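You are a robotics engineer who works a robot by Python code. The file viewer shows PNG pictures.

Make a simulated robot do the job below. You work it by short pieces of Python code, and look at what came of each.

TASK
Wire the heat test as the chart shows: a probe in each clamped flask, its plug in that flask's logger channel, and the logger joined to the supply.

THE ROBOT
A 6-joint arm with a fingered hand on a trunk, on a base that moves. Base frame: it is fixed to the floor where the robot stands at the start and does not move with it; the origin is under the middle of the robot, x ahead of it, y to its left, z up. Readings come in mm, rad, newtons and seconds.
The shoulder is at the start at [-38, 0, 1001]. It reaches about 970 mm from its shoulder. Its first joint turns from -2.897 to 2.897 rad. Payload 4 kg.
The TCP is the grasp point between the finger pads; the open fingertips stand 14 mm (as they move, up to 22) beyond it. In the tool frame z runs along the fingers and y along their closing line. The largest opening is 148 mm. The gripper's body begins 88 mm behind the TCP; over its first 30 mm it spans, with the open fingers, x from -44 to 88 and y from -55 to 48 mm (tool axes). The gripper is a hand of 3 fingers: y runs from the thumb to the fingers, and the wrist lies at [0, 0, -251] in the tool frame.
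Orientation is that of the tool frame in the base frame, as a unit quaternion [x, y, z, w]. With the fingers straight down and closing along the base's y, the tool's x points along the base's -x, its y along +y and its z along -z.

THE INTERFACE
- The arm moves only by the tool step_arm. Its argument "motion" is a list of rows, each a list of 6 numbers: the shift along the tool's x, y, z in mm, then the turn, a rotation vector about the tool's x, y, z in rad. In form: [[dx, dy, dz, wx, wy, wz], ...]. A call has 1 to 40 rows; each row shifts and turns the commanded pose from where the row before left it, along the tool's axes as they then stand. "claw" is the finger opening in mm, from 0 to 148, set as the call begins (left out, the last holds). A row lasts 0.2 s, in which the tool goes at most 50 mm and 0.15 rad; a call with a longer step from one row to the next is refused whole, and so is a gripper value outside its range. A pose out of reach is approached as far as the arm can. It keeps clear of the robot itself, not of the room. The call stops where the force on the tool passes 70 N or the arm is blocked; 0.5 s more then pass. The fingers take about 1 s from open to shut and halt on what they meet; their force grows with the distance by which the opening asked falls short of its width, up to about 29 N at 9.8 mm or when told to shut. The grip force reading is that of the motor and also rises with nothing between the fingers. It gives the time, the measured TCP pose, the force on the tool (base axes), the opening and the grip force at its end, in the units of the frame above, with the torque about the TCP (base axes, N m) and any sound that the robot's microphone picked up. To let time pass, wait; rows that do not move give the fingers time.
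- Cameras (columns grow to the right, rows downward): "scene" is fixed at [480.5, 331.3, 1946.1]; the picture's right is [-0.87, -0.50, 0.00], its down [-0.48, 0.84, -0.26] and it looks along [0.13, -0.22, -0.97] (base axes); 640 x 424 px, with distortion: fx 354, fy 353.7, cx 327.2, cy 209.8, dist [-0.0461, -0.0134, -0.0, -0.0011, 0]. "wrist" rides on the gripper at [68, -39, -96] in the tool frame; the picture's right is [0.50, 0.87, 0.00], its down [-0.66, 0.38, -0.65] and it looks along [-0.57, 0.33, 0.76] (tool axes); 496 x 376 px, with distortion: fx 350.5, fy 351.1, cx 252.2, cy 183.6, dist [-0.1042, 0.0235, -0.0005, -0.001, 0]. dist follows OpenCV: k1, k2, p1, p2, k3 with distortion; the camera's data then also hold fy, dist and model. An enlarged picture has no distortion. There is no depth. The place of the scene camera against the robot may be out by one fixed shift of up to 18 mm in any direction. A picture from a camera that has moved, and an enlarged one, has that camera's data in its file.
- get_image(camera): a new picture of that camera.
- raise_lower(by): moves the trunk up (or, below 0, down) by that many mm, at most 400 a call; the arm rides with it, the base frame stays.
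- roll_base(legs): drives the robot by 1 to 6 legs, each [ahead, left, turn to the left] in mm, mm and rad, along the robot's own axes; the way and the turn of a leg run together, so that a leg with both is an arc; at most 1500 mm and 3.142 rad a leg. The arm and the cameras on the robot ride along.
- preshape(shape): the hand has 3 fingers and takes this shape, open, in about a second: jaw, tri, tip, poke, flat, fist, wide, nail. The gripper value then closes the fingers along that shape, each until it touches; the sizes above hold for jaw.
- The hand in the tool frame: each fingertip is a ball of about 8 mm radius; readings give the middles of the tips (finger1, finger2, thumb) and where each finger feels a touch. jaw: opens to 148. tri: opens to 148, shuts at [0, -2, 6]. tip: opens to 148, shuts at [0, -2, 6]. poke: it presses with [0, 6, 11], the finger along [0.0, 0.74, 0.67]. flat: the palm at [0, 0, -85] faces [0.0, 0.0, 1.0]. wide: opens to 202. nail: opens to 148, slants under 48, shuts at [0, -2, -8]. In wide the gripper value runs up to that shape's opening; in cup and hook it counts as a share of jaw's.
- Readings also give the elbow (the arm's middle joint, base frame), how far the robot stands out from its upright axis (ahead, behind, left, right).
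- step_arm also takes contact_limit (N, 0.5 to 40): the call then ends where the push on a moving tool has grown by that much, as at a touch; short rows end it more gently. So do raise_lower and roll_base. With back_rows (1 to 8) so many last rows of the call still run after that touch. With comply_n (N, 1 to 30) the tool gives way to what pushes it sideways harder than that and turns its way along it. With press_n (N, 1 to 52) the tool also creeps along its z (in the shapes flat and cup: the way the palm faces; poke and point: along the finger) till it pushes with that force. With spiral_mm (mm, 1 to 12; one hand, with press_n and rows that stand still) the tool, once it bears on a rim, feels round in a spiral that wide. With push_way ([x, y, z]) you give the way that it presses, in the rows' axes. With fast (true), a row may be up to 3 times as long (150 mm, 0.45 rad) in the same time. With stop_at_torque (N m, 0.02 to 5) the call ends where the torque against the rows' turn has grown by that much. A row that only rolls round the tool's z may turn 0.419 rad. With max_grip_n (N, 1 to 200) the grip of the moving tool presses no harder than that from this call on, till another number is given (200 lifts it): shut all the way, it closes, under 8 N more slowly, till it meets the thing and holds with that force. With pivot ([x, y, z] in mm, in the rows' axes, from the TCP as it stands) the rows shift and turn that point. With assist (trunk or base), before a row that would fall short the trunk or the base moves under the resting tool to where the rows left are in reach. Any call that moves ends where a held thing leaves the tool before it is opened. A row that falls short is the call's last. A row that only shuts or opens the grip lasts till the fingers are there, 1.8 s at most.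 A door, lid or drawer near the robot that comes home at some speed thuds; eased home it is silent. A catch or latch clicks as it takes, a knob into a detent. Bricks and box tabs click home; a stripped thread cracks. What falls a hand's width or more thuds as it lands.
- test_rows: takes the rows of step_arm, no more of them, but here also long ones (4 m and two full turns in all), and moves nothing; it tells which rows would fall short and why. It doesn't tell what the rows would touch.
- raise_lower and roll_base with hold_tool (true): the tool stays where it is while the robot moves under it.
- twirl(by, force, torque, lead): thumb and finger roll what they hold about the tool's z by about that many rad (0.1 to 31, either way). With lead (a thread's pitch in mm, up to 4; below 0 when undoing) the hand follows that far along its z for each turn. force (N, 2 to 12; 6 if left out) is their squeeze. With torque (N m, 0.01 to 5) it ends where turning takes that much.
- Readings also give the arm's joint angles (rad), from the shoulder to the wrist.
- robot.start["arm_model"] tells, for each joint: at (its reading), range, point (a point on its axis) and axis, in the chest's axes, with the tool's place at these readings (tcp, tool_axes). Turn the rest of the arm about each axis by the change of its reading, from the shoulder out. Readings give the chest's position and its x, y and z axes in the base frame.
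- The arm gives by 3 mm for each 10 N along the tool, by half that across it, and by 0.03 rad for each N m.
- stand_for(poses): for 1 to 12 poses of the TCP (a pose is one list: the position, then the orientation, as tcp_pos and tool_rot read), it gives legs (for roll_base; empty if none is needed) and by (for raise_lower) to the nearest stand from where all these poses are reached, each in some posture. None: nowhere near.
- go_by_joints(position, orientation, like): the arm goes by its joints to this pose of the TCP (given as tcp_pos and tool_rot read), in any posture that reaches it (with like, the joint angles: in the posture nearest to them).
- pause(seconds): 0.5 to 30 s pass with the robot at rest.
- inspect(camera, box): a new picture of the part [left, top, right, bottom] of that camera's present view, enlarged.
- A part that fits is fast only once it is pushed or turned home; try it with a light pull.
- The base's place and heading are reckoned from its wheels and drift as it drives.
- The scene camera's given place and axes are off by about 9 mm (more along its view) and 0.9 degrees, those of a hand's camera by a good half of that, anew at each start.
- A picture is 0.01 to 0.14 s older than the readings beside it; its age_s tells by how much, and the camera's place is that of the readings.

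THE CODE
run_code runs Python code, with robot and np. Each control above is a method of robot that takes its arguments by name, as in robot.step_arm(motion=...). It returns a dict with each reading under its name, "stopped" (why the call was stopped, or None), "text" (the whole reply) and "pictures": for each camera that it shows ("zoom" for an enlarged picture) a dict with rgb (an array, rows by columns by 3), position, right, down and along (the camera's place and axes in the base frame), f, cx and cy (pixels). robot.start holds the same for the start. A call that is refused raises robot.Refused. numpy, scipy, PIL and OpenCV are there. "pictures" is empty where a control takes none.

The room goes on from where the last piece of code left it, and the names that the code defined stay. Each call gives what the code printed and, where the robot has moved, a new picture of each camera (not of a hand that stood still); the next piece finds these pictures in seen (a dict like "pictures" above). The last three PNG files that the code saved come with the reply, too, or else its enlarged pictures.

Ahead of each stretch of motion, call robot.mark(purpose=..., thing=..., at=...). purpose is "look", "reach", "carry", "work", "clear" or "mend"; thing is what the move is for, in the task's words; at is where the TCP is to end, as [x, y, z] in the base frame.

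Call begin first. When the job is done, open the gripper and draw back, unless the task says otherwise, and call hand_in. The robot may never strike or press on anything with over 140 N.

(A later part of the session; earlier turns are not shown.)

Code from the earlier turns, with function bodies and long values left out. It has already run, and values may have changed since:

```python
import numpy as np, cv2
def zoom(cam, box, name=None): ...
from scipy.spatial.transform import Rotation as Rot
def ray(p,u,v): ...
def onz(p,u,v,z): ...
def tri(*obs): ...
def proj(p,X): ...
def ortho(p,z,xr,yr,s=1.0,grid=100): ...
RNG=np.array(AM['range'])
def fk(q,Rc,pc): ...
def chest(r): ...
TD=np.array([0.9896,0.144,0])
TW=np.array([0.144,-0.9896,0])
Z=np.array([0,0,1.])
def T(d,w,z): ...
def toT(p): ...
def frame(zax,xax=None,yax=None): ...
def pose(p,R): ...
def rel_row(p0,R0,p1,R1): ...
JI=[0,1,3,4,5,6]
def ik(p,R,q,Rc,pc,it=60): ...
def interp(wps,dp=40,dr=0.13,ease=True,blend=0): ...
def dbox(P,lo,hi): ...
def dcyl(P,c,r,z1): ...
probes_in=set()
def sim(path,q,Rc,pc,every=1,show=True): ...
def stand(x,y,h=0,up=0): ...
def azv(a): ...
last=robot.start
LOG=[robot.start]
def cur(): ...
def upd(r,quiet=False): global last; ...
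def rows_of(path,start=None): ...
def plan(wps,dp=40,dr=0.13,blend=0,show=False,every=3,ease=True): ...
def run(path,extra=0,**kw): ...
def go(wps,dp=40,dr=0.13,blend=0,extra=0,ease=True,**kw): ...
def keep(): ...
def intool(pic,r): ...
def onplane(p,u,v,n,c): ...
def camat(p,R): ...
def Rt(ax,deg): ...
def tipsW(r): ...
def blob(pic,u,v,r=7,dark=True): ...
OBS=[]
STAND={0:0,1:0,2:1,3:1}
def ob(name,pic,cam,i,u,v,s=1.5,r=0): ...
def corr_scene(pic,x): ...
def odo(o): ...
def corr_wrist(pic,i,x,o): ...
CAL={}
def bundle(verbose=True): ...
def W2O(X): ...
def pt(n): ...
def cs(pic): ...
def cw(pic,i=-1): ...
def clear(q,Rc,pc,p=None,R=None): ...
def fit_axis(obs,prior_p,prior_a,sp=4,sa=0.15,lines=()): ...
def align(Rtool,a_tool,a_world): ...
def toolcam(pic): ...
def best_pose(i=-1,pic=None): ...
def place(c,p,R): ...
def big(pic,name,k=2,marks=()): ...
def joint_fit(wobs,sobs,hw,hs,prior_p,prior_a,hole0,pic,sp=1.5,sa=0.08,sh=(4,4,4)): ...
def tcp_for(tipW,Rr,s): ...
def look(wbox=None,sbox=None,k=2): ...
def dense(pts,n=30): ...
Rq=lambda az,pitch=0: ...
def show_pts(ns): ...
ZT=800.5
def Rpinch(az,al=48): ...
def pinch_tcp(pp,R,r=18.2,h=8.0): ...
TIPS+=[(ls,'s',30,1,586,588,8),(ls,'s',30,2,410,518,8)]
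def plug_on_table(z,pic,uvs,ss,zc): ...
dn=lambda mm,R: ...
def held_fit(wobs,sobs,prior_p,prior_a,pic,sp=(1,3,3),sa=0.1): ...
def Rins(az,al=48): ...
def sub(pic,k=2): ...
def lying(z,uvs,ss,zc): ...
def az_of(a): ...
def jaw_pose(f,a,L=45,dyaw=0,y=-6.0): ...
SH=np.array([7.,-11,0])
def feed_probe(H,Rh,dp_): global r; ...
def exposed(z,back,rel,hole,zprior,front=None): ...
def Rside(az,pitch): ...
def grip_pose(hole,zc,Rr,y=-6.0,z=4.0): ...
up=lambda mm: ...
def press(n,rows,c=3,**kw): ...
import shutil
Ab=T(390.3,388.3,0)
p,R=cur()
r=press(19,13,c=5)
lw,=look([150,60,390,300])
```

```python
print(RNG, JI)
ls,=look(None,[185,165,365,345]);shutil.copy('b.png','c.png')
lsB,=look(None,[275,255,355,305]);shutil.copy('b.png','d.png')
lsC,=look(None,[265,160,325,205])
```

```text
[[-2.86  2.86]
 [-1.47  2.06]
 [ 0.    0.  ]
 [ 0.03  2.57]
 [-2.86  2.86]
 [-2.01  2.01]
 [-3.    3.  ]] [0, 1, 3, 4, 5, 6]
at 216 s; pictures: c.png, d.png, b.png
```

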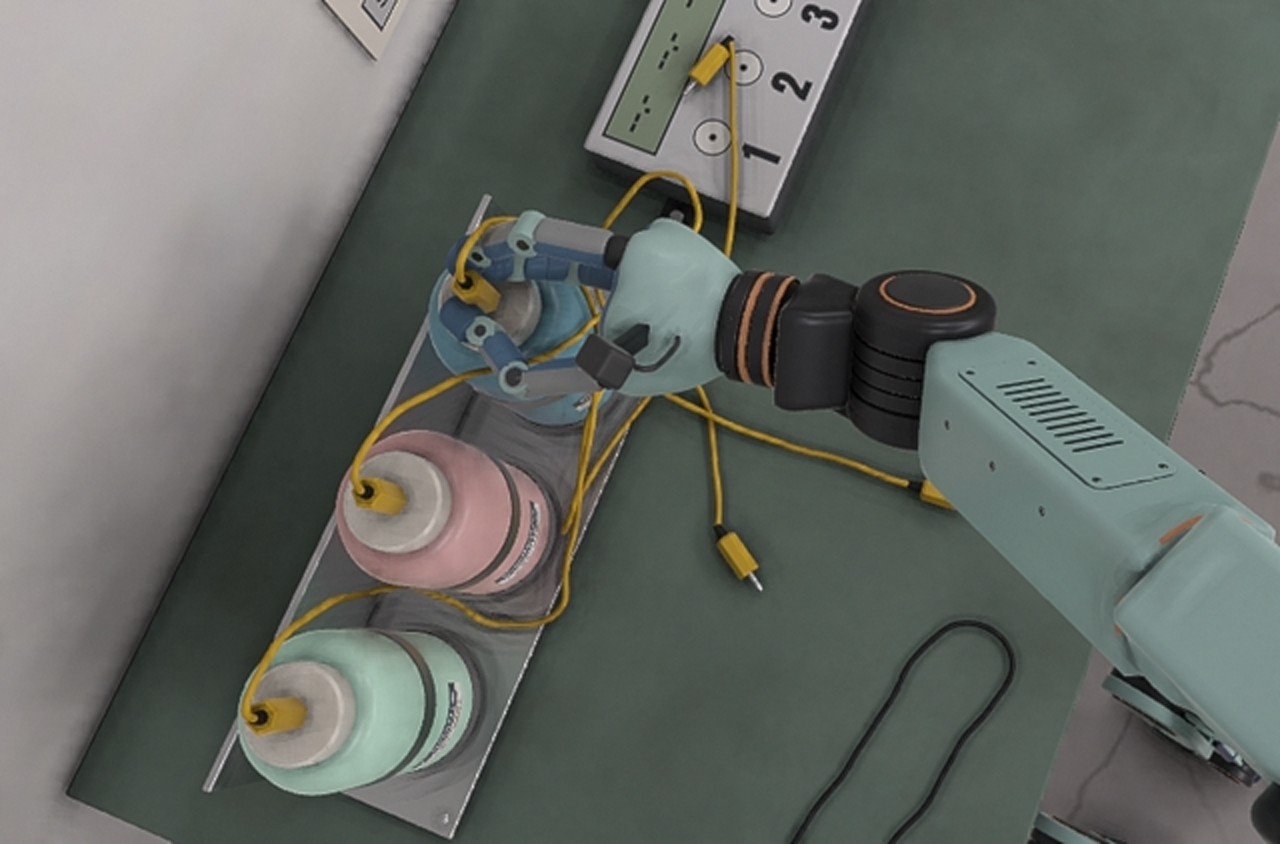

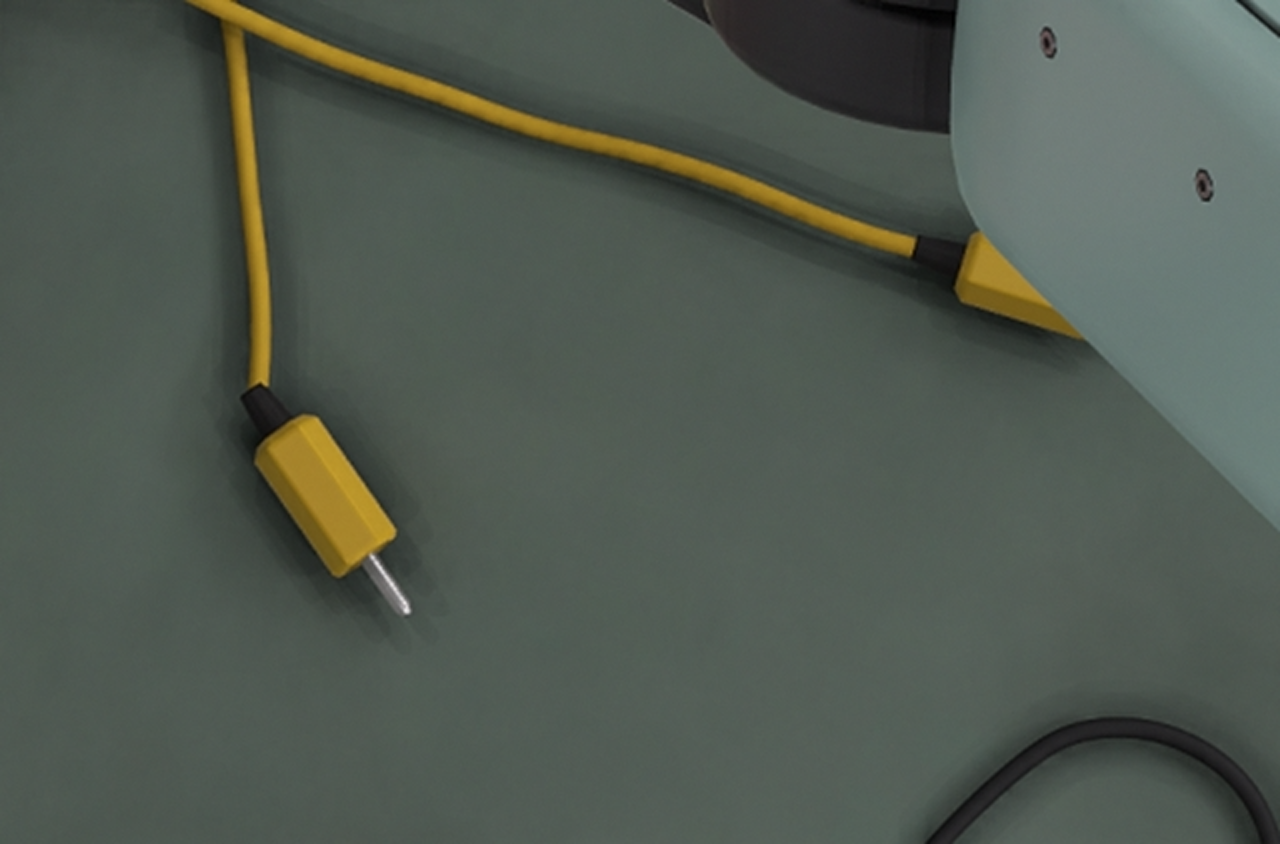

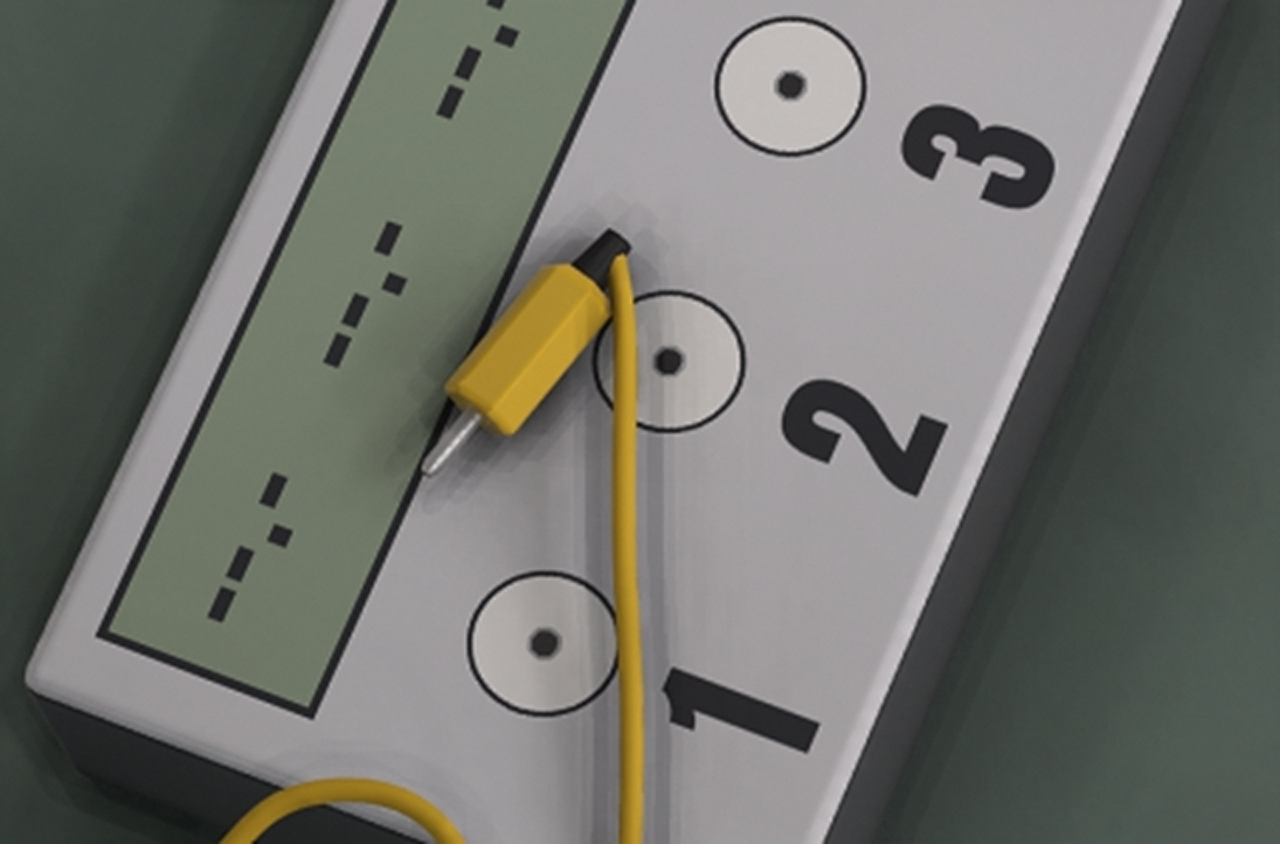

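```python
fB,aB=lying(lsB,[(408,612),(369,556),(252,390)],[14,0,-39.5],807.2)
fC,aC=lying(lsC,[(425,472),(478,412),(620,238)],[14,0,-39.5],860)
xa=onz(cs(lsB),915,246,807.2);xb=onz(cs(lsB),968,262,807.2);print(toT(xa),az_of(xb-xa))
aA=azv(-168);fA=xa+aA*39.5
print(SH,probes_in,toT(np.array([106,330,0])),az_of(np.array([1,0,0])))
q0=np.array(last['joint angles'])
def solutions(p,R,Rc,pc):
    out=[]
    for j5 in (-2.2,-0.8,0.8,2.2):
        for j6 in (-1,1):
            for j7 in (-2,0,2):
                q=q0.copy();q[4]=j5;q[5]=j6;q[6]=j7
                q,e=ik(p,R,q,Rc,pc,100)
                if e>1e-3 or q[3]<0: continue
                for j in (4,6): q[j]=(q[j]+np.pi)%(2*np.pi)-np.pi
                if not any(np.abs(q-o).max()<0.05 for o in out): out.append(q)
    return out
def showsol(name,p,R,Rc,pc):
    for q in solutions(p,R,Rc,pc):
        bad=[j+1 for j in JI if not RNG[j,0]+0.03<q[j]<RNG[j,1]-0.03]
        print('  ',name,q[JI].round(2),clear(q,Rc,pc,p,R),bad or '')
def base_at(w,d=None):
    b=toT(np.array([106,330,0]));P=T(b[0] if d is None else d,w,0);return P[0],P[1]
for nm,(Rc,pc) in dict(s2=chest(last),s3=stand(*base_at(620))).items():
    print(nm,toT(pc))
    for n,f,a in (('A',fA,aA),('B',fB,aB),('C',fC,aC)):
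        R=Rpinch(az_of(a));p=pinch_tcp(f-a*20,R)+(Z*52.5 if n=='C' else 0);showsol(n,p,R,Rc,pc)
    for az in (-30,0,30):
        showsol('ins%d'%az,pt('ch2')+Z*25,Rins(az),Rc,pc)
```

```text
front [216.22 302.48 807.2 ] az -146.9 scale 0.995
front [369.7  601.07 860.  ] az -73.2 scale 1.002
[136.4  395.79 807.2 ] 176.35039234524194
[  7. -11.   0.] {'mint', 'blue', 'pink'} [-240.61  236.83    0.  ] 8.279191612505919
s2 [-307.7   227.67 1005.5 ]
   A [ 0.19  0.75  1.35  3.08 -1.68  3.03] (5, 'knuckle', 'table') [5, 7]
   A [ 0.19  0.75  1.35 -0.07  1.68 -0.12] (5, 'knuckle', 'table') 
   B [ 0.12  1.    0.82 -2.88 -1.93 -2.85] (-42, 'wrist', 'blue') [5]
   B [0.12 1.   0.82 0.26 1.93 0.29] (-42, 'wrist', 'blue') 
   ins-30 [ 0.66  0.87  0.94 -2.21 -1.15  1.44] (-4, 'knuckle', 'logger') 
   ins-30 [ 0.66  0.87  0.94  0.93  1.15 -1.7 ] (-4, 'knuckle', 'logger') 
   ins0 [ 0.59  0.64  1.38 -2.06 -0.63  1.64] (-4, 'knuckle', 'logger') 
   ins0 [ 0.59  0.64  1.38  1.08  0.63 -1.5 ] (-4, 'knuckle', 'logger') 
   ins30 [ 0.44  0.54  1.54 -2.53 -0.18  2.55] (-4, 'knuckle', 'logger') 
   ins30 [ 0.44  0.54  1.54  0.61  0.18 -0.59] (-4, 'knuckle', 'logger') 
s3 [-307.2   610.14 1007.2 ]
   A [-0.46  0.76  1.38 -2.83 -1.58 -2.71] (5, 'knuckle', 'table') 
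   A [-0.46  0.76  1.38  0.31  1.58  0.43] (5, 'knuckle', 'table') 
   B [-0.44  1.04  0.78 -2.6  -1.71 -2.33] (-42, 'wrist', 'blue') 
   B [-0.44  1.04  0.78  0.54  1.71  0.81] (-42, 'wrist', 'blue') 
   C [ 0.16  0.69  1.31 -2.18 -1.19 -2.08] (1, 'knuckle', 'logger') 
   C [0.16 0.69 1.31 0.96 1.19 1.06] (1, 'knuckle', 'logger') 
   ins-30 [ 0.05  0.36  1.87 -1.81 -0.48  1.27] (-4, 'knuckle', 'logger') 
   ins-30 [ 0.05  0.36  1.87  1.33  0.48 -1.87] (-4, 'knuckle', 'logger') 
   ins0 [-0.13  0.3   1.98 -3.02  0.07  2.99] (-4, 'knuckle', 'logger') [5, 7]
   ins0 [-0.13  0.3   1.98  0.13 -0.07 -0.15] (-4, 'knuckle', 'logger') 
   ins30 [-0.31  0.36  1.88  1.74 -0.5  -1.25] (-4, 'knuckle', 'logger') 
   ins30 [-0.31  0.36  1.88 -1.41  0.5   1.89] (-4, 'knuckle', 'logger')
at 216 s; pictures: none, as the robot has not moved
```

```python
for i in range(27,40):
    r=LOG[i];p=np.array(r['tcp_pos']);R=Rot.from_quat(r['tool_rot']).as_matrix()
    tw_=np.array(r['fingertips'])@R.T+p
    print(i,r['time_s'],toT(p).round(1),'az %.0f pitch %.1f'%(az_of(R[:,2]),np.degrees(np.arcsin(-R[2,2]))),'F',r.get('force'),'gap',r['finger_gap'],'gf',r['gripper_force'],'tips',r['fingertips'],'h',(tw_[:,2]-ZT).round(1),'touch',r.get('touch'),r.get('heard'),(r.get('stopped') or '')[:20])
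s=robot.get_image(camera='scene')['pictures']['scene']
c=cs(s)
for uv,z in (((553,241),300),((570,161),300),((617,150),300),((602,241),300),((553,255),0),((439,110),ZT),((332,411),ZT)): print(uv,toT(onz(c,*uv,z)).round(0))
print(last['stands out'])
```

```text
27 75.7 [122.4 366.3 998.6] az -158 pitch 89.9 F [0.5, -0.4, 1.2] gap 88.9 gf 0.0 tips [[46.1, 26.6, 6.0], [-45.3, 26.0, 5.7], [0.3, -53.1, 5.6]] h [192.  192.5 192.5] touch None None stopped in leg 1: th
28 83.5 [-190.   476.4  998.9] az -132 pitch 89.7 F [0.9, -0.4, 0.8] gap 88.9 gf 0.0 tips [[46.1, 26.6, 6.0], [-45.3, 26.0, 5.7], [0.3, -53.1, 5.6]] h [192.2 192.9 192.9] touch None None stopped in leg 2: th
29 87.6 [-230.1  842.6 1000.2] az -113 pitch 89.7 F [0.0, 0.0, 0.2] gap 88.9 gf 0.2 tips [[46.1, 26.6, 6.0], [-45.3, 26.0, 5.7], [0.3, -53.1, 5.6]] h [193.4 194.1 194.3] touch None None 
30 91.3 [251.7 511.2 878.4] az -48 pitch 42.0 F [0.3, 0.2, 0.2] gap 26.7 gf 0.1 tips [[18.9, 11.6, 5.7], [-18.5, 11.0, 5.5], [0.2, -21.4, 5.7]] h [65.5 66.  90. ] touch None None 
31 92.4 [261.7 501.4 829.1] az -49 pitch 42.0 F [0.7, -0.5, 0.3] gap 26.7 gf 0.1 tips [[18.9, 11.6, 5.7], [-18.5, 11.0, 5.5], [0.2, -21.4, 5.7]] h [16.1 16.8 40.7] touch None None 
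32 94.3 [262.6 504.2 820.6] az -47 pitch 42.0 F [-0.3, 0.2, 2.8] gap 26.0 gf 0.0 tips [[18.2, 10.3, 6.2], [-17.6, 9.3, 5.6], [0.2, -21.4, 5.7]] h [ 8.3  9.4 32.2] touch [[20.0, 16.1, 11.9], [-18.6, 14.9, 11.7], None] None stopped in row 6: th
33 96.8 [262.7 504.3 820.5] az -47 pitch 42.1 F [-0.1, -0.7, 0.9] gap 4.3 gf 14.7 tips [[11.3, 3.9, 5.2], [-9.9, 3.8, 5.7], [0.1, -2.6, 3.9]] h [13.6 13.4 19.3] touch [[6.0, 5.6, 9.6], [-4.8, 5.2, 9.4], [-0.9, 0.9, 6.7]] None 
34 98.5 [264.  502.9 819. ] az -47 pitch 41.9 F [-0.8, -0.5, 2.6] gap 22.1 gf 0.1 tips [[16.5, 7.8, 5.8], [-16.1, 7.9, 6.3], [1.1, -18.9, 6.5]] h [ 8.8  8.4 28.2] touch [[18.8, 15.1, 11.2], [-19.0, 14.6, 11.3], None] None 
35 100.8 [265.5 501.6 815.6] az -47 pitch 41.9 F [-0.2, -0.3, 0.5] gap 13.4 gf 10.1 tips [[11.7, 2.4, 3.8], [-10.1, 1.7, 4.0], [0.0, -6.9, 2.2]] h [10.8 11.1 18.8] touch [[6.0, 3.0, 6.9], [-4.9, 2.3, 6.7], None] None 
36 102.3 [263.2 500.7 836.4] az -47 pitch 41.9 F [-0.9, -0.3, 0.0] gap 14.1 gf 11.3 tips [[10.6, 1.9, 3.6], [-10.1, 1.7, 4.0], [0.0, -6.9, 2.2]] h [32.1 32.  39.6] touch [[6.3, 4.6, 7.2], [-5.3, 2.8, 7.2], None] None 
37 107.4 [323.7 564.4 953.1] az -7 pitch 50.7 F [0.3, 0.0, 0.5] gap 9.8 gf 0.0 tips [[11.7, 6.8, 6.0], [-11.5, 8.4, 7.1], [0.5, -13.4, 6.0]] h [154.5 149.7 140.1] touch None None stopped in row 23: t
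38 113.4 [163.8 323.2 839.3] az 137 pitch 89.9 F [-0.8, -0.1, -0.1] gap 44.3 gf 0.1 tips [[27.2, 15.0, 5.8], [-27.1, 14.7, 5.6], [-0.4, -30.8, 5.8]] h [33.1 33.2 33. ] touch None None 
39 115.5 [163.4 322.3 815.8] az 137 pitch 89.9 F [-0.1, -0.7, 0.1] gap 45.4 gf 0.0 tips [[27.2, 15.0, 5.8], [-26.6, 16.3, 5.8], [-0.4, -30.8, 5.8]] h [9.6 9.5 9.5] touch None None stopped in row 8: th
(553, 241) [-801.  928.  300.]
(570, 161) [-810. 1372.  300.]
(617, 150) [-1050.  1532.   300.]
(602, 241) [-1040.  1014.   300.]
(553, 255) [-985.  966.    0.]
(439, 110) [ -31. 1066.  800.]
(332, 411) [ -6.   7. 800.]
[665.0, 316.0, 332.0, 260.0]
at 216 s; pictures: none, as the robot has not moved
```

```python
p,R=cur()
RC=Rpinch(az_of(aC),50)
robot.mark(purpose='clear',thing='probe in the blue flask',at=[float(v) for v in T(270,330,1010)])
pre=[(p+Z*6,R),(p+Z*13-azv(-8)*8,R),(p+Z*22-azv(-8)*28,R)]
rest=interp([pre[-1],(T(300,395,1092),Rside(-14,14)),(T(270,330,1010),RC)],dp=40,dr=0.13,blend=1.0)
path=pre+rest
sim(path,np.array(last['joint angles']),*chest(last),every=2)
```

```text
0 [ 390.  396. 1068.] [ 0.31  0.25  1.9   2.27  0.82 -0.93] (0, 'knuckle', 'blue')  
2 [ 362.  400. 1084.] [ 0.35  0.17  1.97  2.23  0.84 -0.89] (26, 'knuckle', 'blue')  
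4 [ 315.  395. 1088.] [ 0.44  0.08  2.04  1.98  0.9  -0.72] (67, 'knuckle', 'blue')  
6 [ 295.  385. 1079.] [ 0.47  0.05  2.    1.69  0.88 -0.36] (77, 'knuckle', 'blue')  
8 [ 290.  374. 1065.] [0.46 0.08 1.9  1.41 0.92 0.04] (72, 'knuckle', 'blue')  
10 [ 285.  363. 1051.] [0.45 0.13 1.79 1.19 1.02 0.37] (60, 'knuckle', 'blue')  
12 [ 280.  351. 1037.] [0.43 0.21 1.67 1.04 1.17 0.65] (50, 'knuckle', 'blue')  
14 [ 275.  340. 1023.] [0.42 0.31 1.54 0.95 1.33 0.87] (43, 'knuckle', 'blue')  
16 [ 271.  331. 1012.] [0.41 0.4  1.45 0.92 1.46 1.02] (39, 'knuckle', 'blue')  
17 [ 270.  330. 1010.] [0.4  0.41 1.43 0.91 1.49 1.05] (38, 'knuckle', 'blue')  
rows 18 worst (0, 'knuckle', 'blue', 0) max dq [0.06 0.06 0.06 0.16 0.08 0.2 ]
at 216 s; pictures: none, as the robot has not moved
```

```python
rest=interp([pre[-1],(T(295,395,1092),Rside(-14,14)),(T(255,330,1010),RC)],dp=40,dr=0.13,blend=1.0)
r=run(pre+rest,claw=42)
ls,=look(None,[185,165,365,345])
```

```text
#89 t 219.6 stop: None | T [ 253.1  330.7 1006.2] | F [-0.5, 0.0, -1.2] M [0.02, -0.05, -0.01] | gap 41.7 gf 0.2
   tips [[24.8, 14.8, 5.7], [-24.4, 13.6, 6.2], [-0.3, -29.6, 6.5]] q [0.415, 0.38, 0.0, 1.499, 0.904, 1.473, 1.019]
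    ["joints allow a turn about the tool's z of: [1.92, -4.014]", 'stops so far: 2']
at 220 s; pictures: scene, wrist, b.png
```

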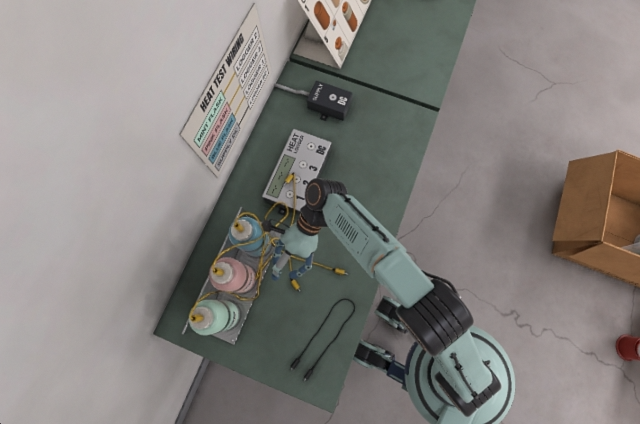

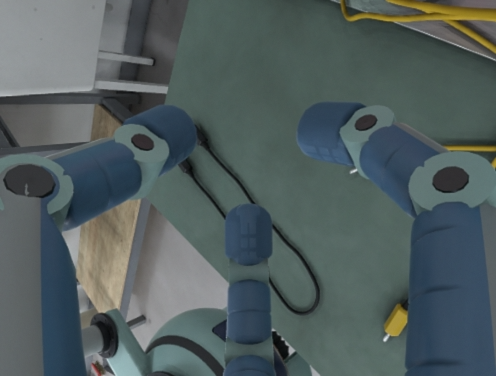

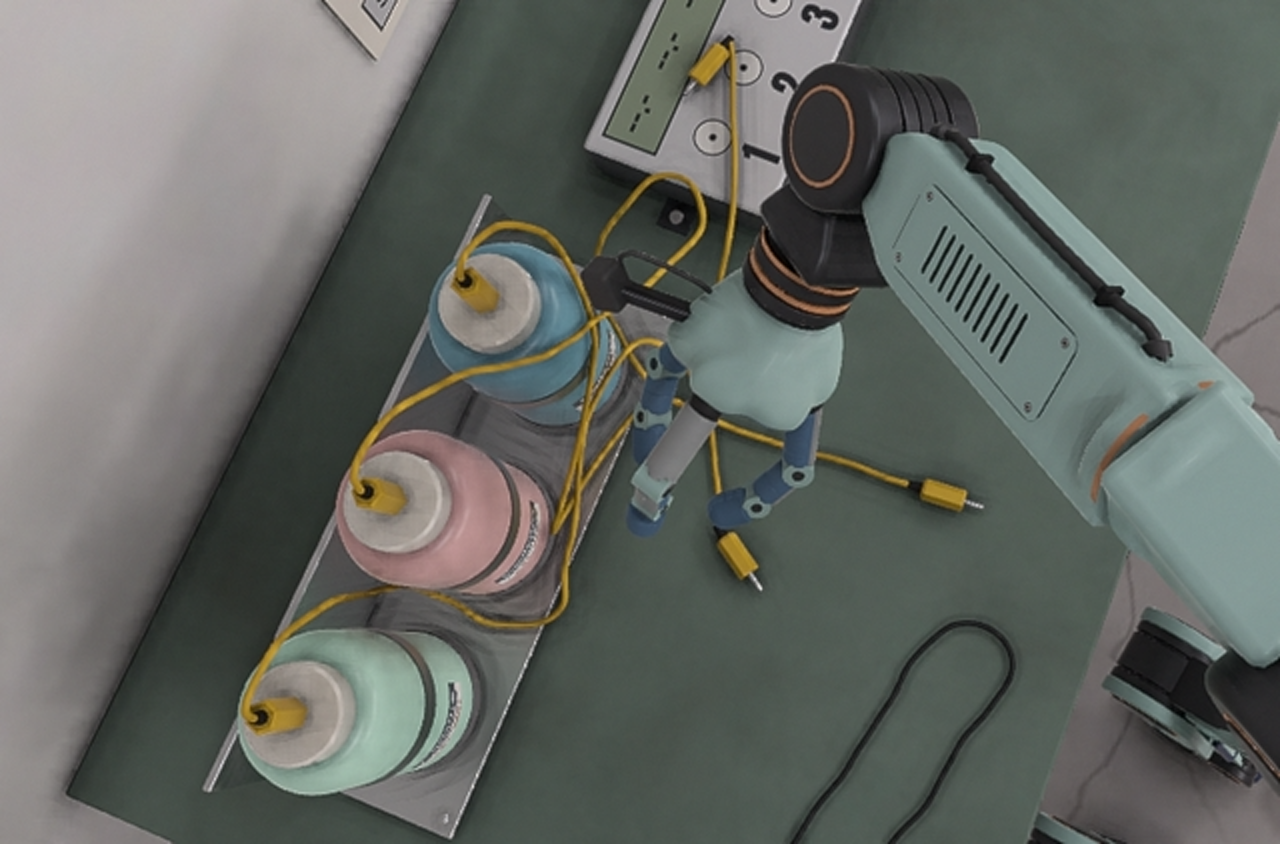

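```python
v=TW*370-TD*4
p,R=cur()
robot.mark(purpose='reach',thing="blue flask's probe plug",at=[float(x) for x in p+v])
r=upd(robot.roll_base(legs=[[float(v[0]),float(v[1]),0.0]]))
print(r['robot x, y, heading'] if 'robot x, y, heading' in r else r['text'])
STAND[len(LOG)-1]=3;print(STAND)
print(sorted(CAL['pts']))
```

```text
#90 t 223.4 stop: None | T [ 250.2  697.9 1004.8] | F [0.3, 0.3, -0.7] M [-0.01, 0.03, 0.01] | gap 41.7 gf 0.1
   tips [[24.8, 14.8, 5.7], [-24.4, 13.6, 6.2], [-0.3, -29.6, 6.5]] q [0.415, 0.38, 0.0, 1.499, 0.904, 1.471, 1.018]
    ['stops so far: 2']
[155.5, -36.9, -0.001]
{0: 0, 1: 0, 2: 1, 3: 1, 29: 2, 90: 3}
['C2 tip', 'DC', 'blue', 'ch1', 'ch2', 'ch3', 'chartTR', 'l2BL', 'l2TR', 'logFL', 'mint', 'mintBL', 'mintBR', 'mintTL', 'mintTR', 'pink', 'pinkBL', 'plateL', 'plateR', 'plugA back', 'plugA tip', 'plugB back', 'plugB tip', 'plugC back', 'plugC front', 'plugC tip', 'probeA back', 'probeA front', 'probeA tip', 'probeB back', 'probeB front', 'probeB tip', 'probeC back', 'probeC front', 'probeC tip', 'rackLB', 'rackLF', 'rackRF', 'rackRFtop', 'screwLF', 'screwRF', 'supply']
at 223 s; pictures: scene, wrist
```

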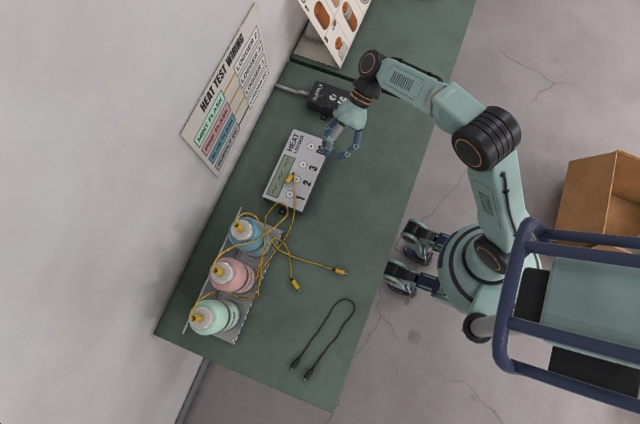

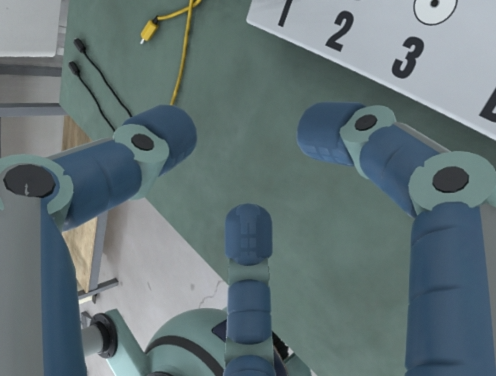

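```python
ls,=look(None,[380,120,640,424]);shutil.copy('b.png','c.png')
z90,z90s=look([0,0,496,190],[280,110,380,180])
print(last['text'])
```

```text
time_s: 223.4
tcp_pos: [658.1, -55.6, 1004.8]
tool_rot: [0.905, -0.068, 0.027, -0.418]
force: [0.3, 0.3, -0.7]
torque: [-0.01, 0.03, 0.01]
finger_gap: 41.7
gripper_force: 0.1
shape: jaw
fingertips: [[24.8, 14.8, 5.7], [-24.4, 13.6, 6.2], [-0.3, -29.6, 6.5]]
joint angles: [0.415, 0.38, 0.0, 1.499, 0.904, 1.471, 1.018]
elbow: [335.7, -107.4, 1296.2]
trunk travel left (down, up): [-150.0, 167.0]
robot x, y, heading: [155.5, -36.9, -0.001]
stands out: [588.0, 316.0, 332.0, 273.0]
chest position: [87.8, -36.2, 1006.2]
chest axes: [[0.9806, -0.0008, -0.1961], [0.0007, 1.0, -0.0005], [0.1961, 0.0003, 0.9806]]
stops so far: 2
at 223 s; pictures: c.png, a.png, b.png
```

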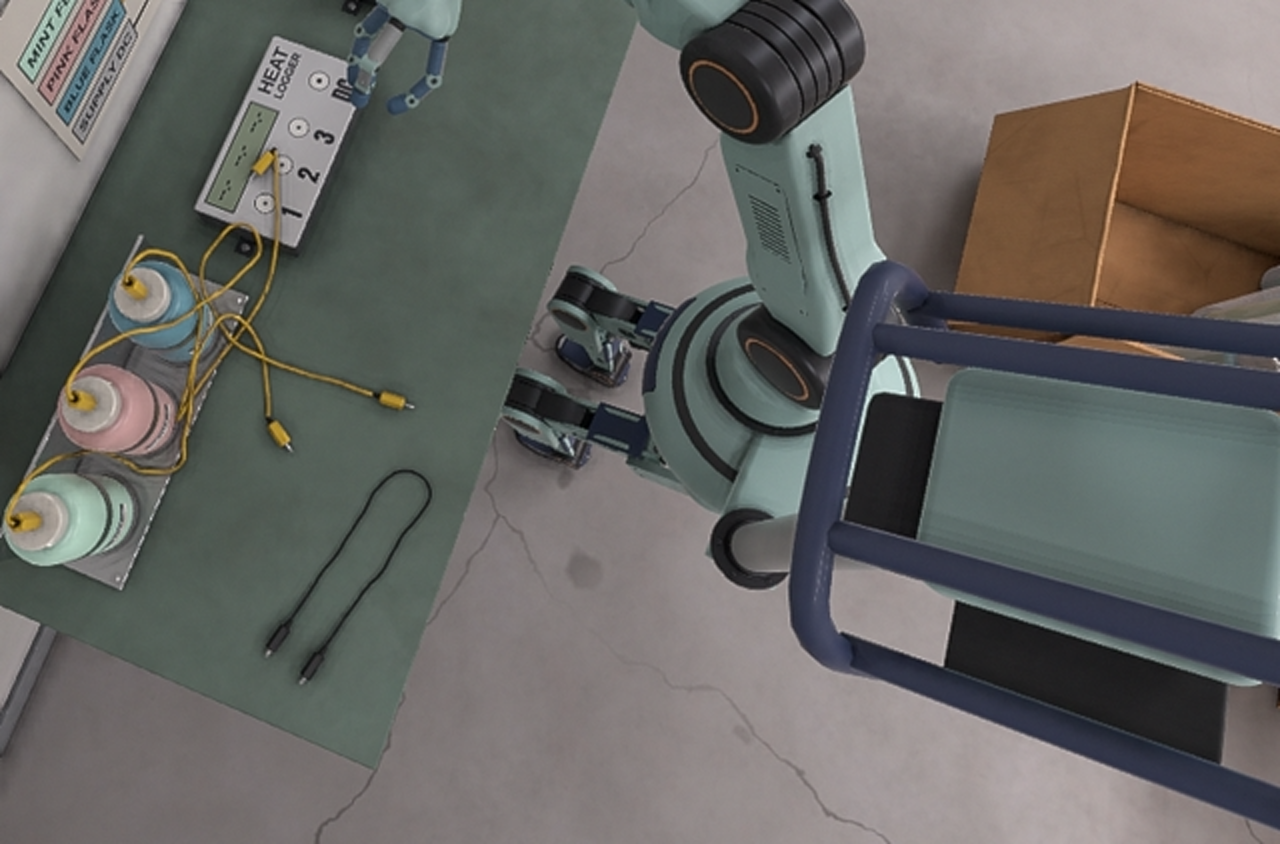

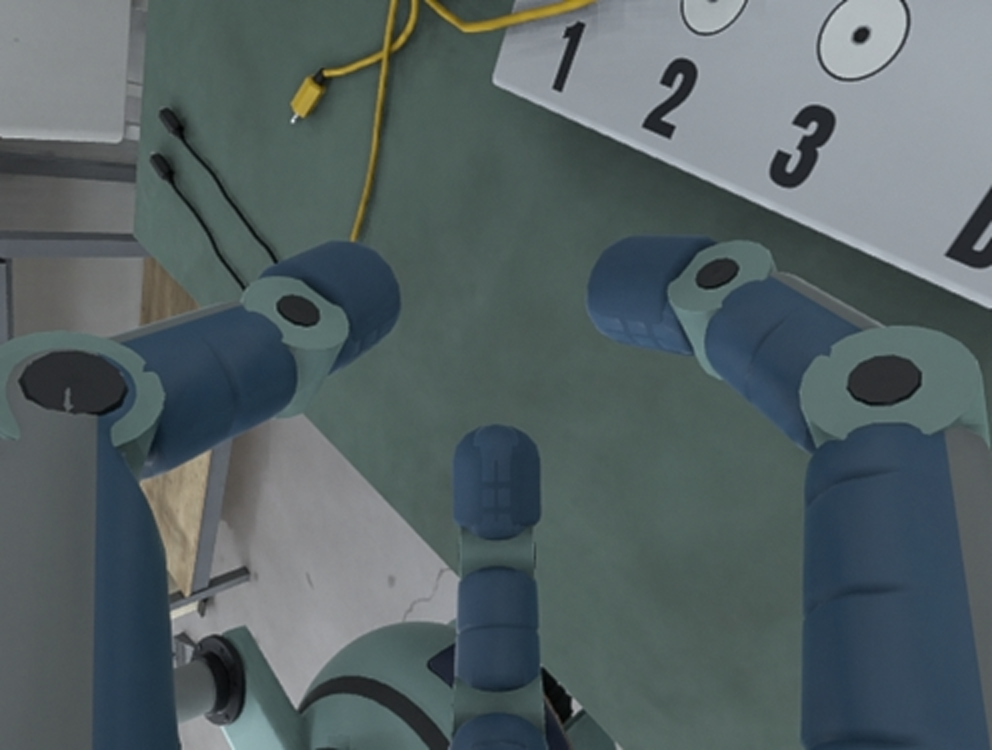

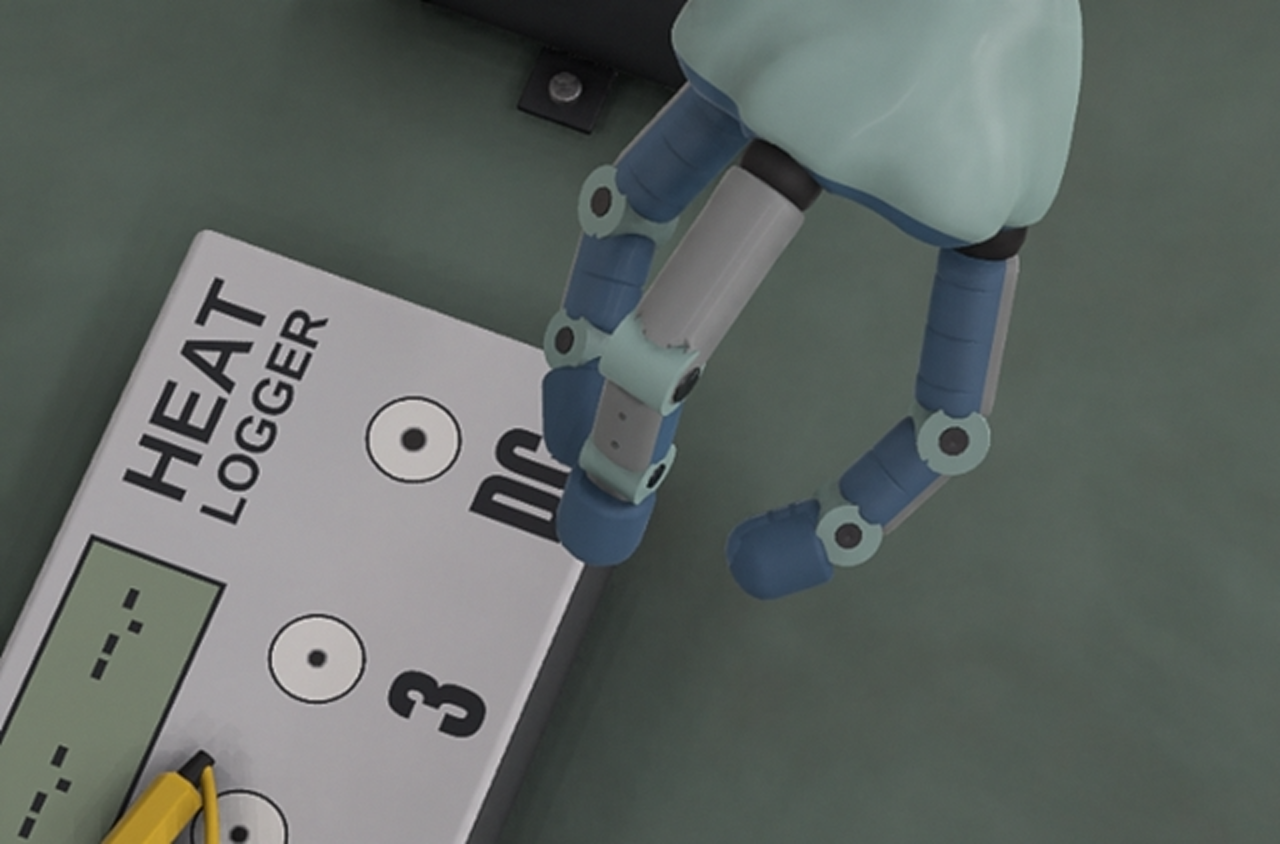

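```python
print([(t[1],t[2],t[3],t[6]) for t in TIPS])
print([o[2:] for o in OBS if o[0]=='logFL'])
ob('ch3',z90,'w',90,861,35,2)
ob('logFL',z90,'w',90,495,80,3)
ob('B3 tip',z90,'w',90,293,122,2);ob('B3 tip',lsB,'s',88,408,612,3)
ob('B3 rel',z90,'w',90,324,73,3);ob('B3 rel',lsB,'s',88,252,390,4)
TIPS.append((z90s,'s',90,1,762,560,8));TIPS.append((z90s,'s',90,2,600,528,8))
bundle(False)
show_pts(['ch1','ch2','ch3','DC','supply','logFL','B3 tip','B3 rel','blue'])
print(proj(cs(z90s),tipsW(last)).round(0))
```

```text
[('s', 0, 0, 3), ('s', 0, 1, 3), ('s', 1, 1, 3), ('s', 1, 2, 4), ('s', 2, 1, 4), ('s', 2, 0, 5), ('s', 3, 1, 4), ('s', 3, 2, 4), ('w', 1, 0, 4), ('w', 1, 1, 3), ('w', 1, 2, 4), ('s', 4, 1, 4), ('s', 4, 0, 4), ('s', 29, 0, 5), ('s', 29, 1, 5), ('s', 29, 2, 5), ('s', 30, 1, 8), ('s', 30, 2, 8)]
[('w', 30, 598, 380, 5), ('s', 29, 483, 213, 4)]
rms 0.5781465689348837 scene [-1.35 -0.97 -8.47] [ 0.01 -0.1   0.65] wrist [ 3.37 -0.26  0.48] [-0.6  -0.01  0.18] +- [0.52 0.51 0.66] odo [[ 9.72  0.93  0.94]
 [12.57  8.8   1.85]
 [11.51 12.39  1.71]]
ch1 [345.8 571.1 854.7]
ch2 [344.8 626.1 854.6]
ch3 [343.6 680.6 854.7]
DC [342.7 751.  854.6]
supply [338.8 950.3 855.8]
logFL [290.  531.4 854.1]
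B3 tip [205.5 298.8 806.9]
B3 rel [249.8 327.7 807.2]
blue [ 390.5  392.2 1035.5]
[[596. 438.]
 [755. 553.]
 [604. 528.]]
at 223 s; pictures: none, as the robot has not moved
```

```python
SH=np.array([7,-14,0.]);ZL=854.0
fC,aC=lying(lsC,[(425,472),(478,412),(620,238)],[14,0,-39.5],ZL+6.7)
def pinch_at(pp,R,zs,r=18.2,h=8.0):
    c=np.array([pp[0],pp[1],zs+h]);return c-R@np.array([0,r/2,6])
RC=Rpinch(az_of(aC),50)
pC=pinch_at(fC-aC*8,RC,ZL,r=21,h=45)
robot.mark(purpose='reach',thing="blue flask's probe plug",at=[float(x) for x in pC-Z*37])
r=go([(pC+Z*40-TD*25,RC),(pC,RC)],dp=35,blend=0.8,claw=26)
lw,ls=look([60,40,400,300],[265,150,325,205])
```

```text
front [370.76 604.12 860.7 ] az -73.4 scale 1.001
rows 8 worst (39, 'knuckle', 'logger', 7) max dq [0.05 0.06 0.05 0.01 0.04 0.02]
#91 t 225.2 stop: None | T [369.8 610.6 911.8] | F [-0.1, 0.5, -0.8] M [0.04, 0.01, -0.02] | gap 25.4 gf 0.0
   tips [[18.2, 9.6, 6.5], [-17.1, 10.1, 4.8], [0.8, -20.6, 6.2]] q [0.173, 0.672, 0.0, 1.23, 0.962, 1.274, 1.131]
    ["joints allow a turn about the tool's z of: [1.745, -4.014]", 'stops so far: 2']
at 225 s; pictures: scene, wrist, a.png, b.png
```

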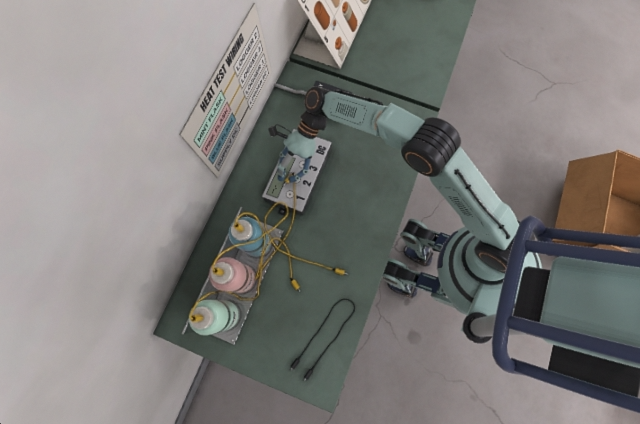

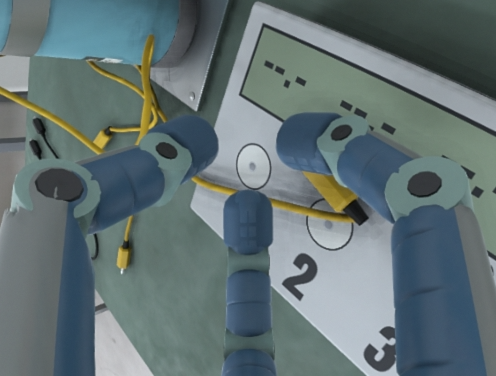

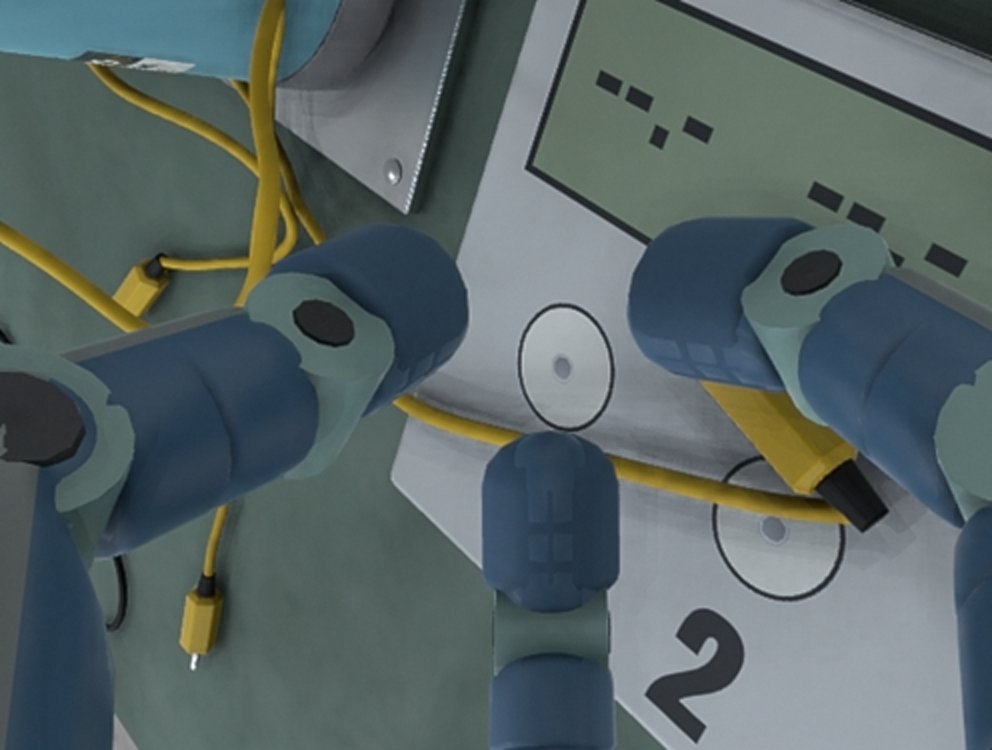

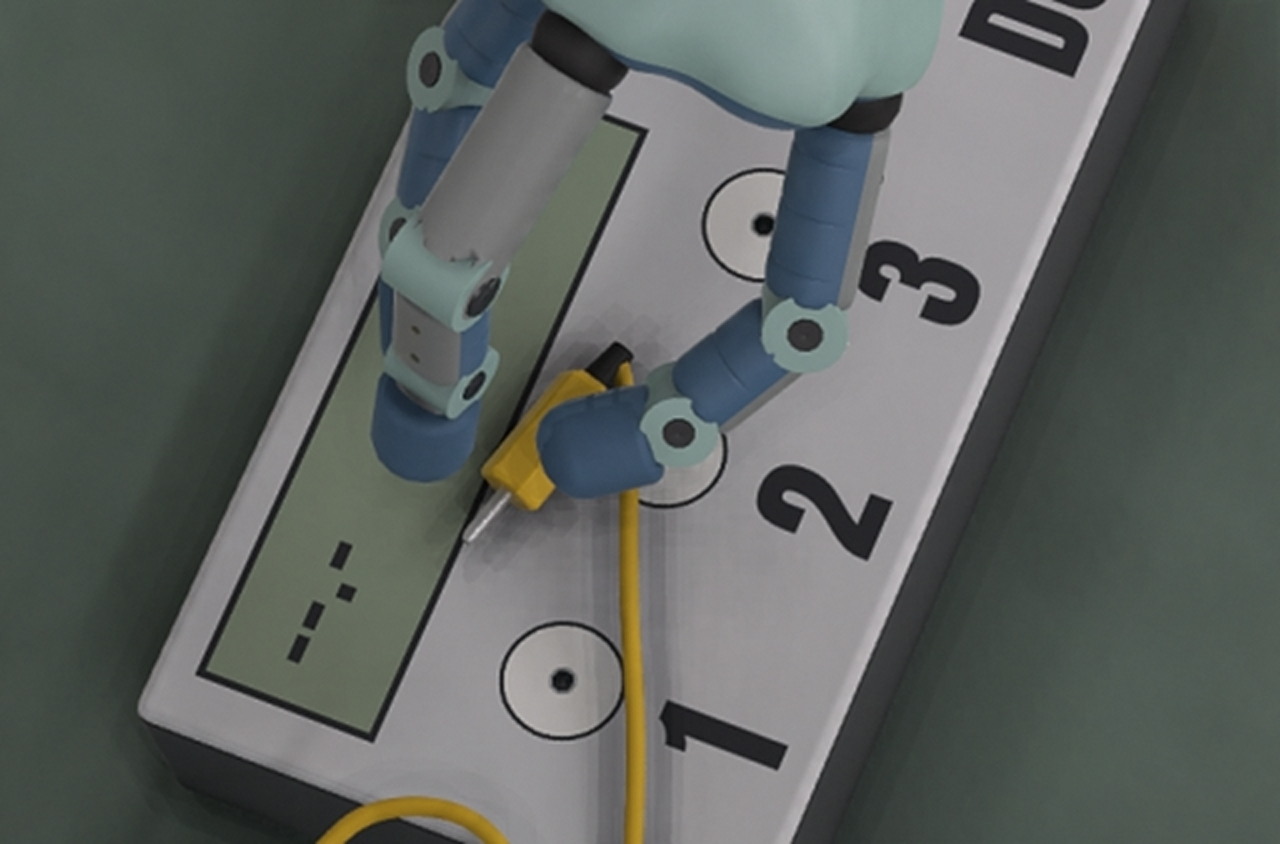

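```python
z91,z91s=lw,ls
ob('ch1',z91,'w',91,562,367,2);ob('ch2',z91,'w',91,773,528,2);ob('screwRF',z91,'w',91,393,171,2)
ob('C3 rel',z91,'w',91,877,519,4);ob('C3 rel',z91s,'s',91,624,350,4)
ob('A3 tip',z91,'w',91,194,668,2)
zA=sub(robot.inspect(camera='scene',box=[325,258,357,284])['pictures']['zoom'],2)
big(robot.inspect(camera='scene',box=[325,258,357,284])['pictures']['zoom'],'c.png',2)
OBS.pop()
bundle(False);show_pts(['ch1','ch2','ch3','DC','supply','C3 rel'])
cW=cw(z91,91);cS=cs(z91s)
S=np.array([[627,375],[628,440],[628,500],[629,560],[632,640],[635,720],[636,800]],float)
Wc=np.array([[845,514],[800,506],[740,495],[680,482],[620,468],[510,441],[450,423],[402,402]],float)
def densify(P,n=200):
    s=np.r_[0,np.cumsum(np.linalg.norm(np.diff(P,axis=0),axis=1))];t=np.linspace(0,s[-1],n);return np.stack([np.interp(t,s,P[:,k]) for k in (0,1)],1)
Wd=densify(Wc)
fC,aC=lying(lsC,[(425,472),(478,412),(620,238)],[14,0,-39.5],pt('ch2')[2]+6.7)
nC=np.cross(Z,aC)
for u,v in S:
    best=min(((tri((cS,u,v),(cW,a,b))) for a,b in Wd),key=lambda t:t[1][0])
    X=best[0];print(toT(X).round(1),best[1],'along',((X-fC)@aC).round(1),'left',((X-fC)@nC).round(1))
```

```text
rms 0.5811556754350911 scene [-0.37 -1.34 -8.53] [ 0.03 -0.05  0.61] wrist [ 3.44 -0.17  0.77] [-0.59 -0.05  0.16] +- [0.51 0.48 0.62] odo [[ 9.84  0.68  0.9 ]
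 [12.74  8.49  1.81]
 [11.63 13.31  1.73]]
ch1 [344.9 572.1 855.4]
ch2 [343.7 627.  855.4]
ch3 [343.1 681.1 855.5]
DC [341.7 751.7 855.3]
supply [337.6 950.7 856.6]
C3 rel [358.8 643.  860.8]
front [369.78 604.84 862.11] az -73.3 scale 0.999
[356.1 638.1 860.2] [0.0, 0.0] along -35.8 left 3.5
[350.  623.9 862.8] [0.0, 0.0] along -23.9 left 13.5
[344.7 611.2 864.1] [0.0, 0.0] along -13.2 left 22.2
[339.5 598.9 864.5] [0.0, 0.0] along -3.0 left 30.7
[332.6 583.  863.8] [0.0, 0.0] along 10.2 left 41.9
[325.8 567.3 862.8] [0.0, 0.0] along 23.3 left 52.9
[319.5 551.7 861.2] [0.0, 0.0] along 36.4 left 63.4
at 225 s; pictures: c.png
```

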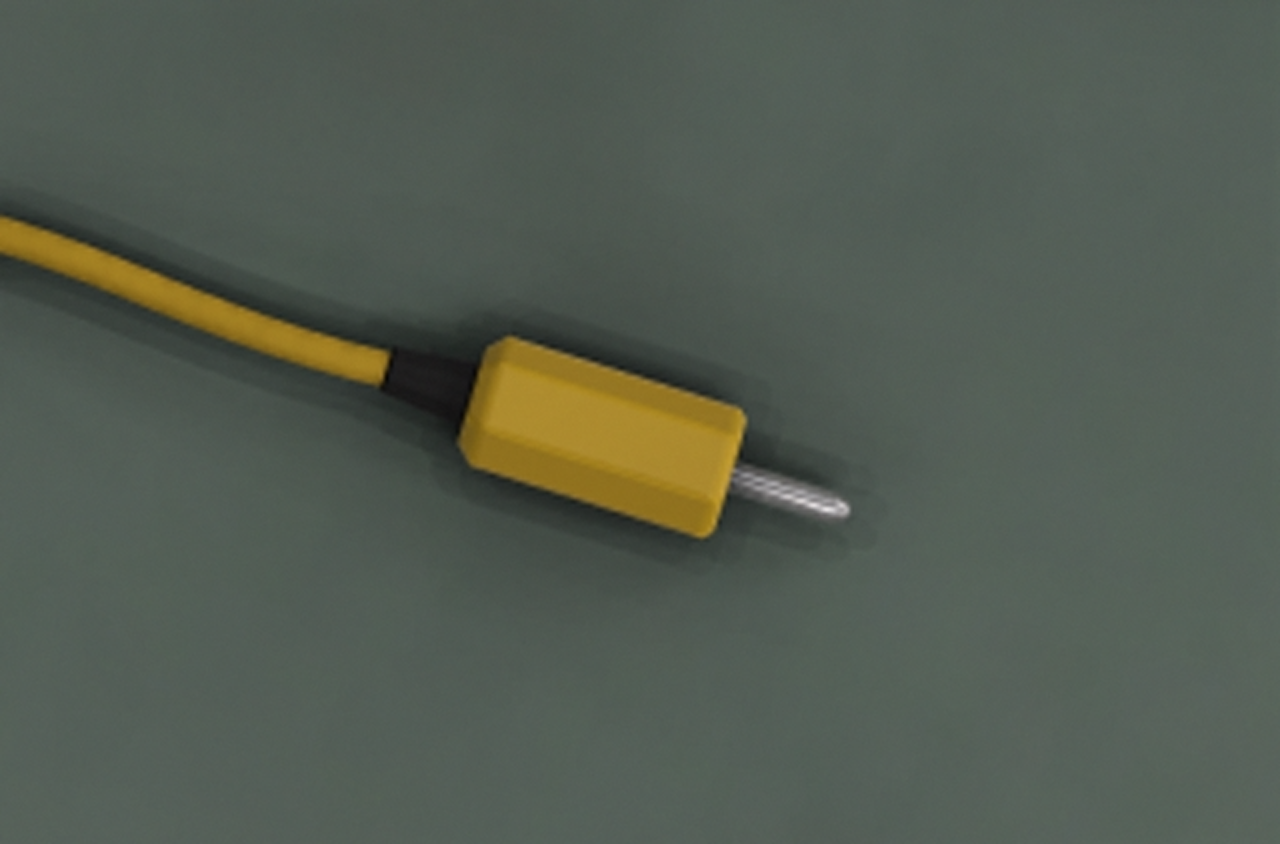

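```python
ZL=854.8
az0=az_of(aC);piv=fC-aC*26
wps=[]
for k,da in enumerate((0,14,28,42)):
    Rk=Rpinch(az0+da,48);wps.append((pinch_at(piv+azv(az0+da)*23,Rk,ZL,r=21,h=11.5),Rk))
robot.mark(purpose='reach',thing="blue flask's probe plug",at=[float(x) for x in wps[-1][0]])
path=interp([cur(),(wps[0][0]+Z*14,wps[0][1]),wps[0]],dp=12,dr=0.1)+interp(wps,dp=12,dr=0.085)
sim(path,np.array(last['joint angles']),*chest(last),every=3)
r=run(path)
print((tipsW(last)[:,2]-ZL).round(1))
lw,ls=look([100,60,400,290],[265,150,325,205])
```

```text
0 [370. 609. 904.] [0.17 0.68 1.24 0.96 1.26 1.13] (33, 'knuckle', 'logger')  
3 [370. 605. 878.] [0.15 0.7  1.26 0.95 1.21 1.1 ] (7, 'knuckle', 'logger')  
6 [374. 607. 878.] [0.15 0.62 1.42 1.06 1.03 1.13] (7, 'knuckle', 'logger')  
9 [379. 611. 878.] [0.13 0.54 1.59 1.21 0.82 1.14] (7, 'knuckle', 'logger')  
12 [383. 615. 878.] [0.09 0.47 1.72 1.41 0.61 1.14] (7, 'knuckle', 'logger')  
14 [384. 616. 878.] [0.07 0.46 1.75 1.47 0.55 1.12] (7, 'knuckle', 'logger')  
rows 15 worst (7, 'knuckle', 'logger', 3) max dq [0.02 0.03 0.07 0.07 0.07 0.02]
#92 t 228.5 stop: None | T [385.8 617.9 878.8] | F [-0.2, -0.1, 0.5] M [0.03, 0.01, 0.0] | gap 25.4 gf 0.0
   tips [[18.2, 9.6, 6.5], [-17.9, 10.0, 5.6], [0.8, -20.6, 6.2]] q [0.077, 0.457, 0.0, 1.754, 1.499, 0.559, 1.1]
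    ["joints allow a turn about the tool's z of: [1.92, -4.014]", 'stops so far: 2']
[12.5 12.8 35.3]
at 228 s; pictures: scene, wrist, a.png, b.png
```

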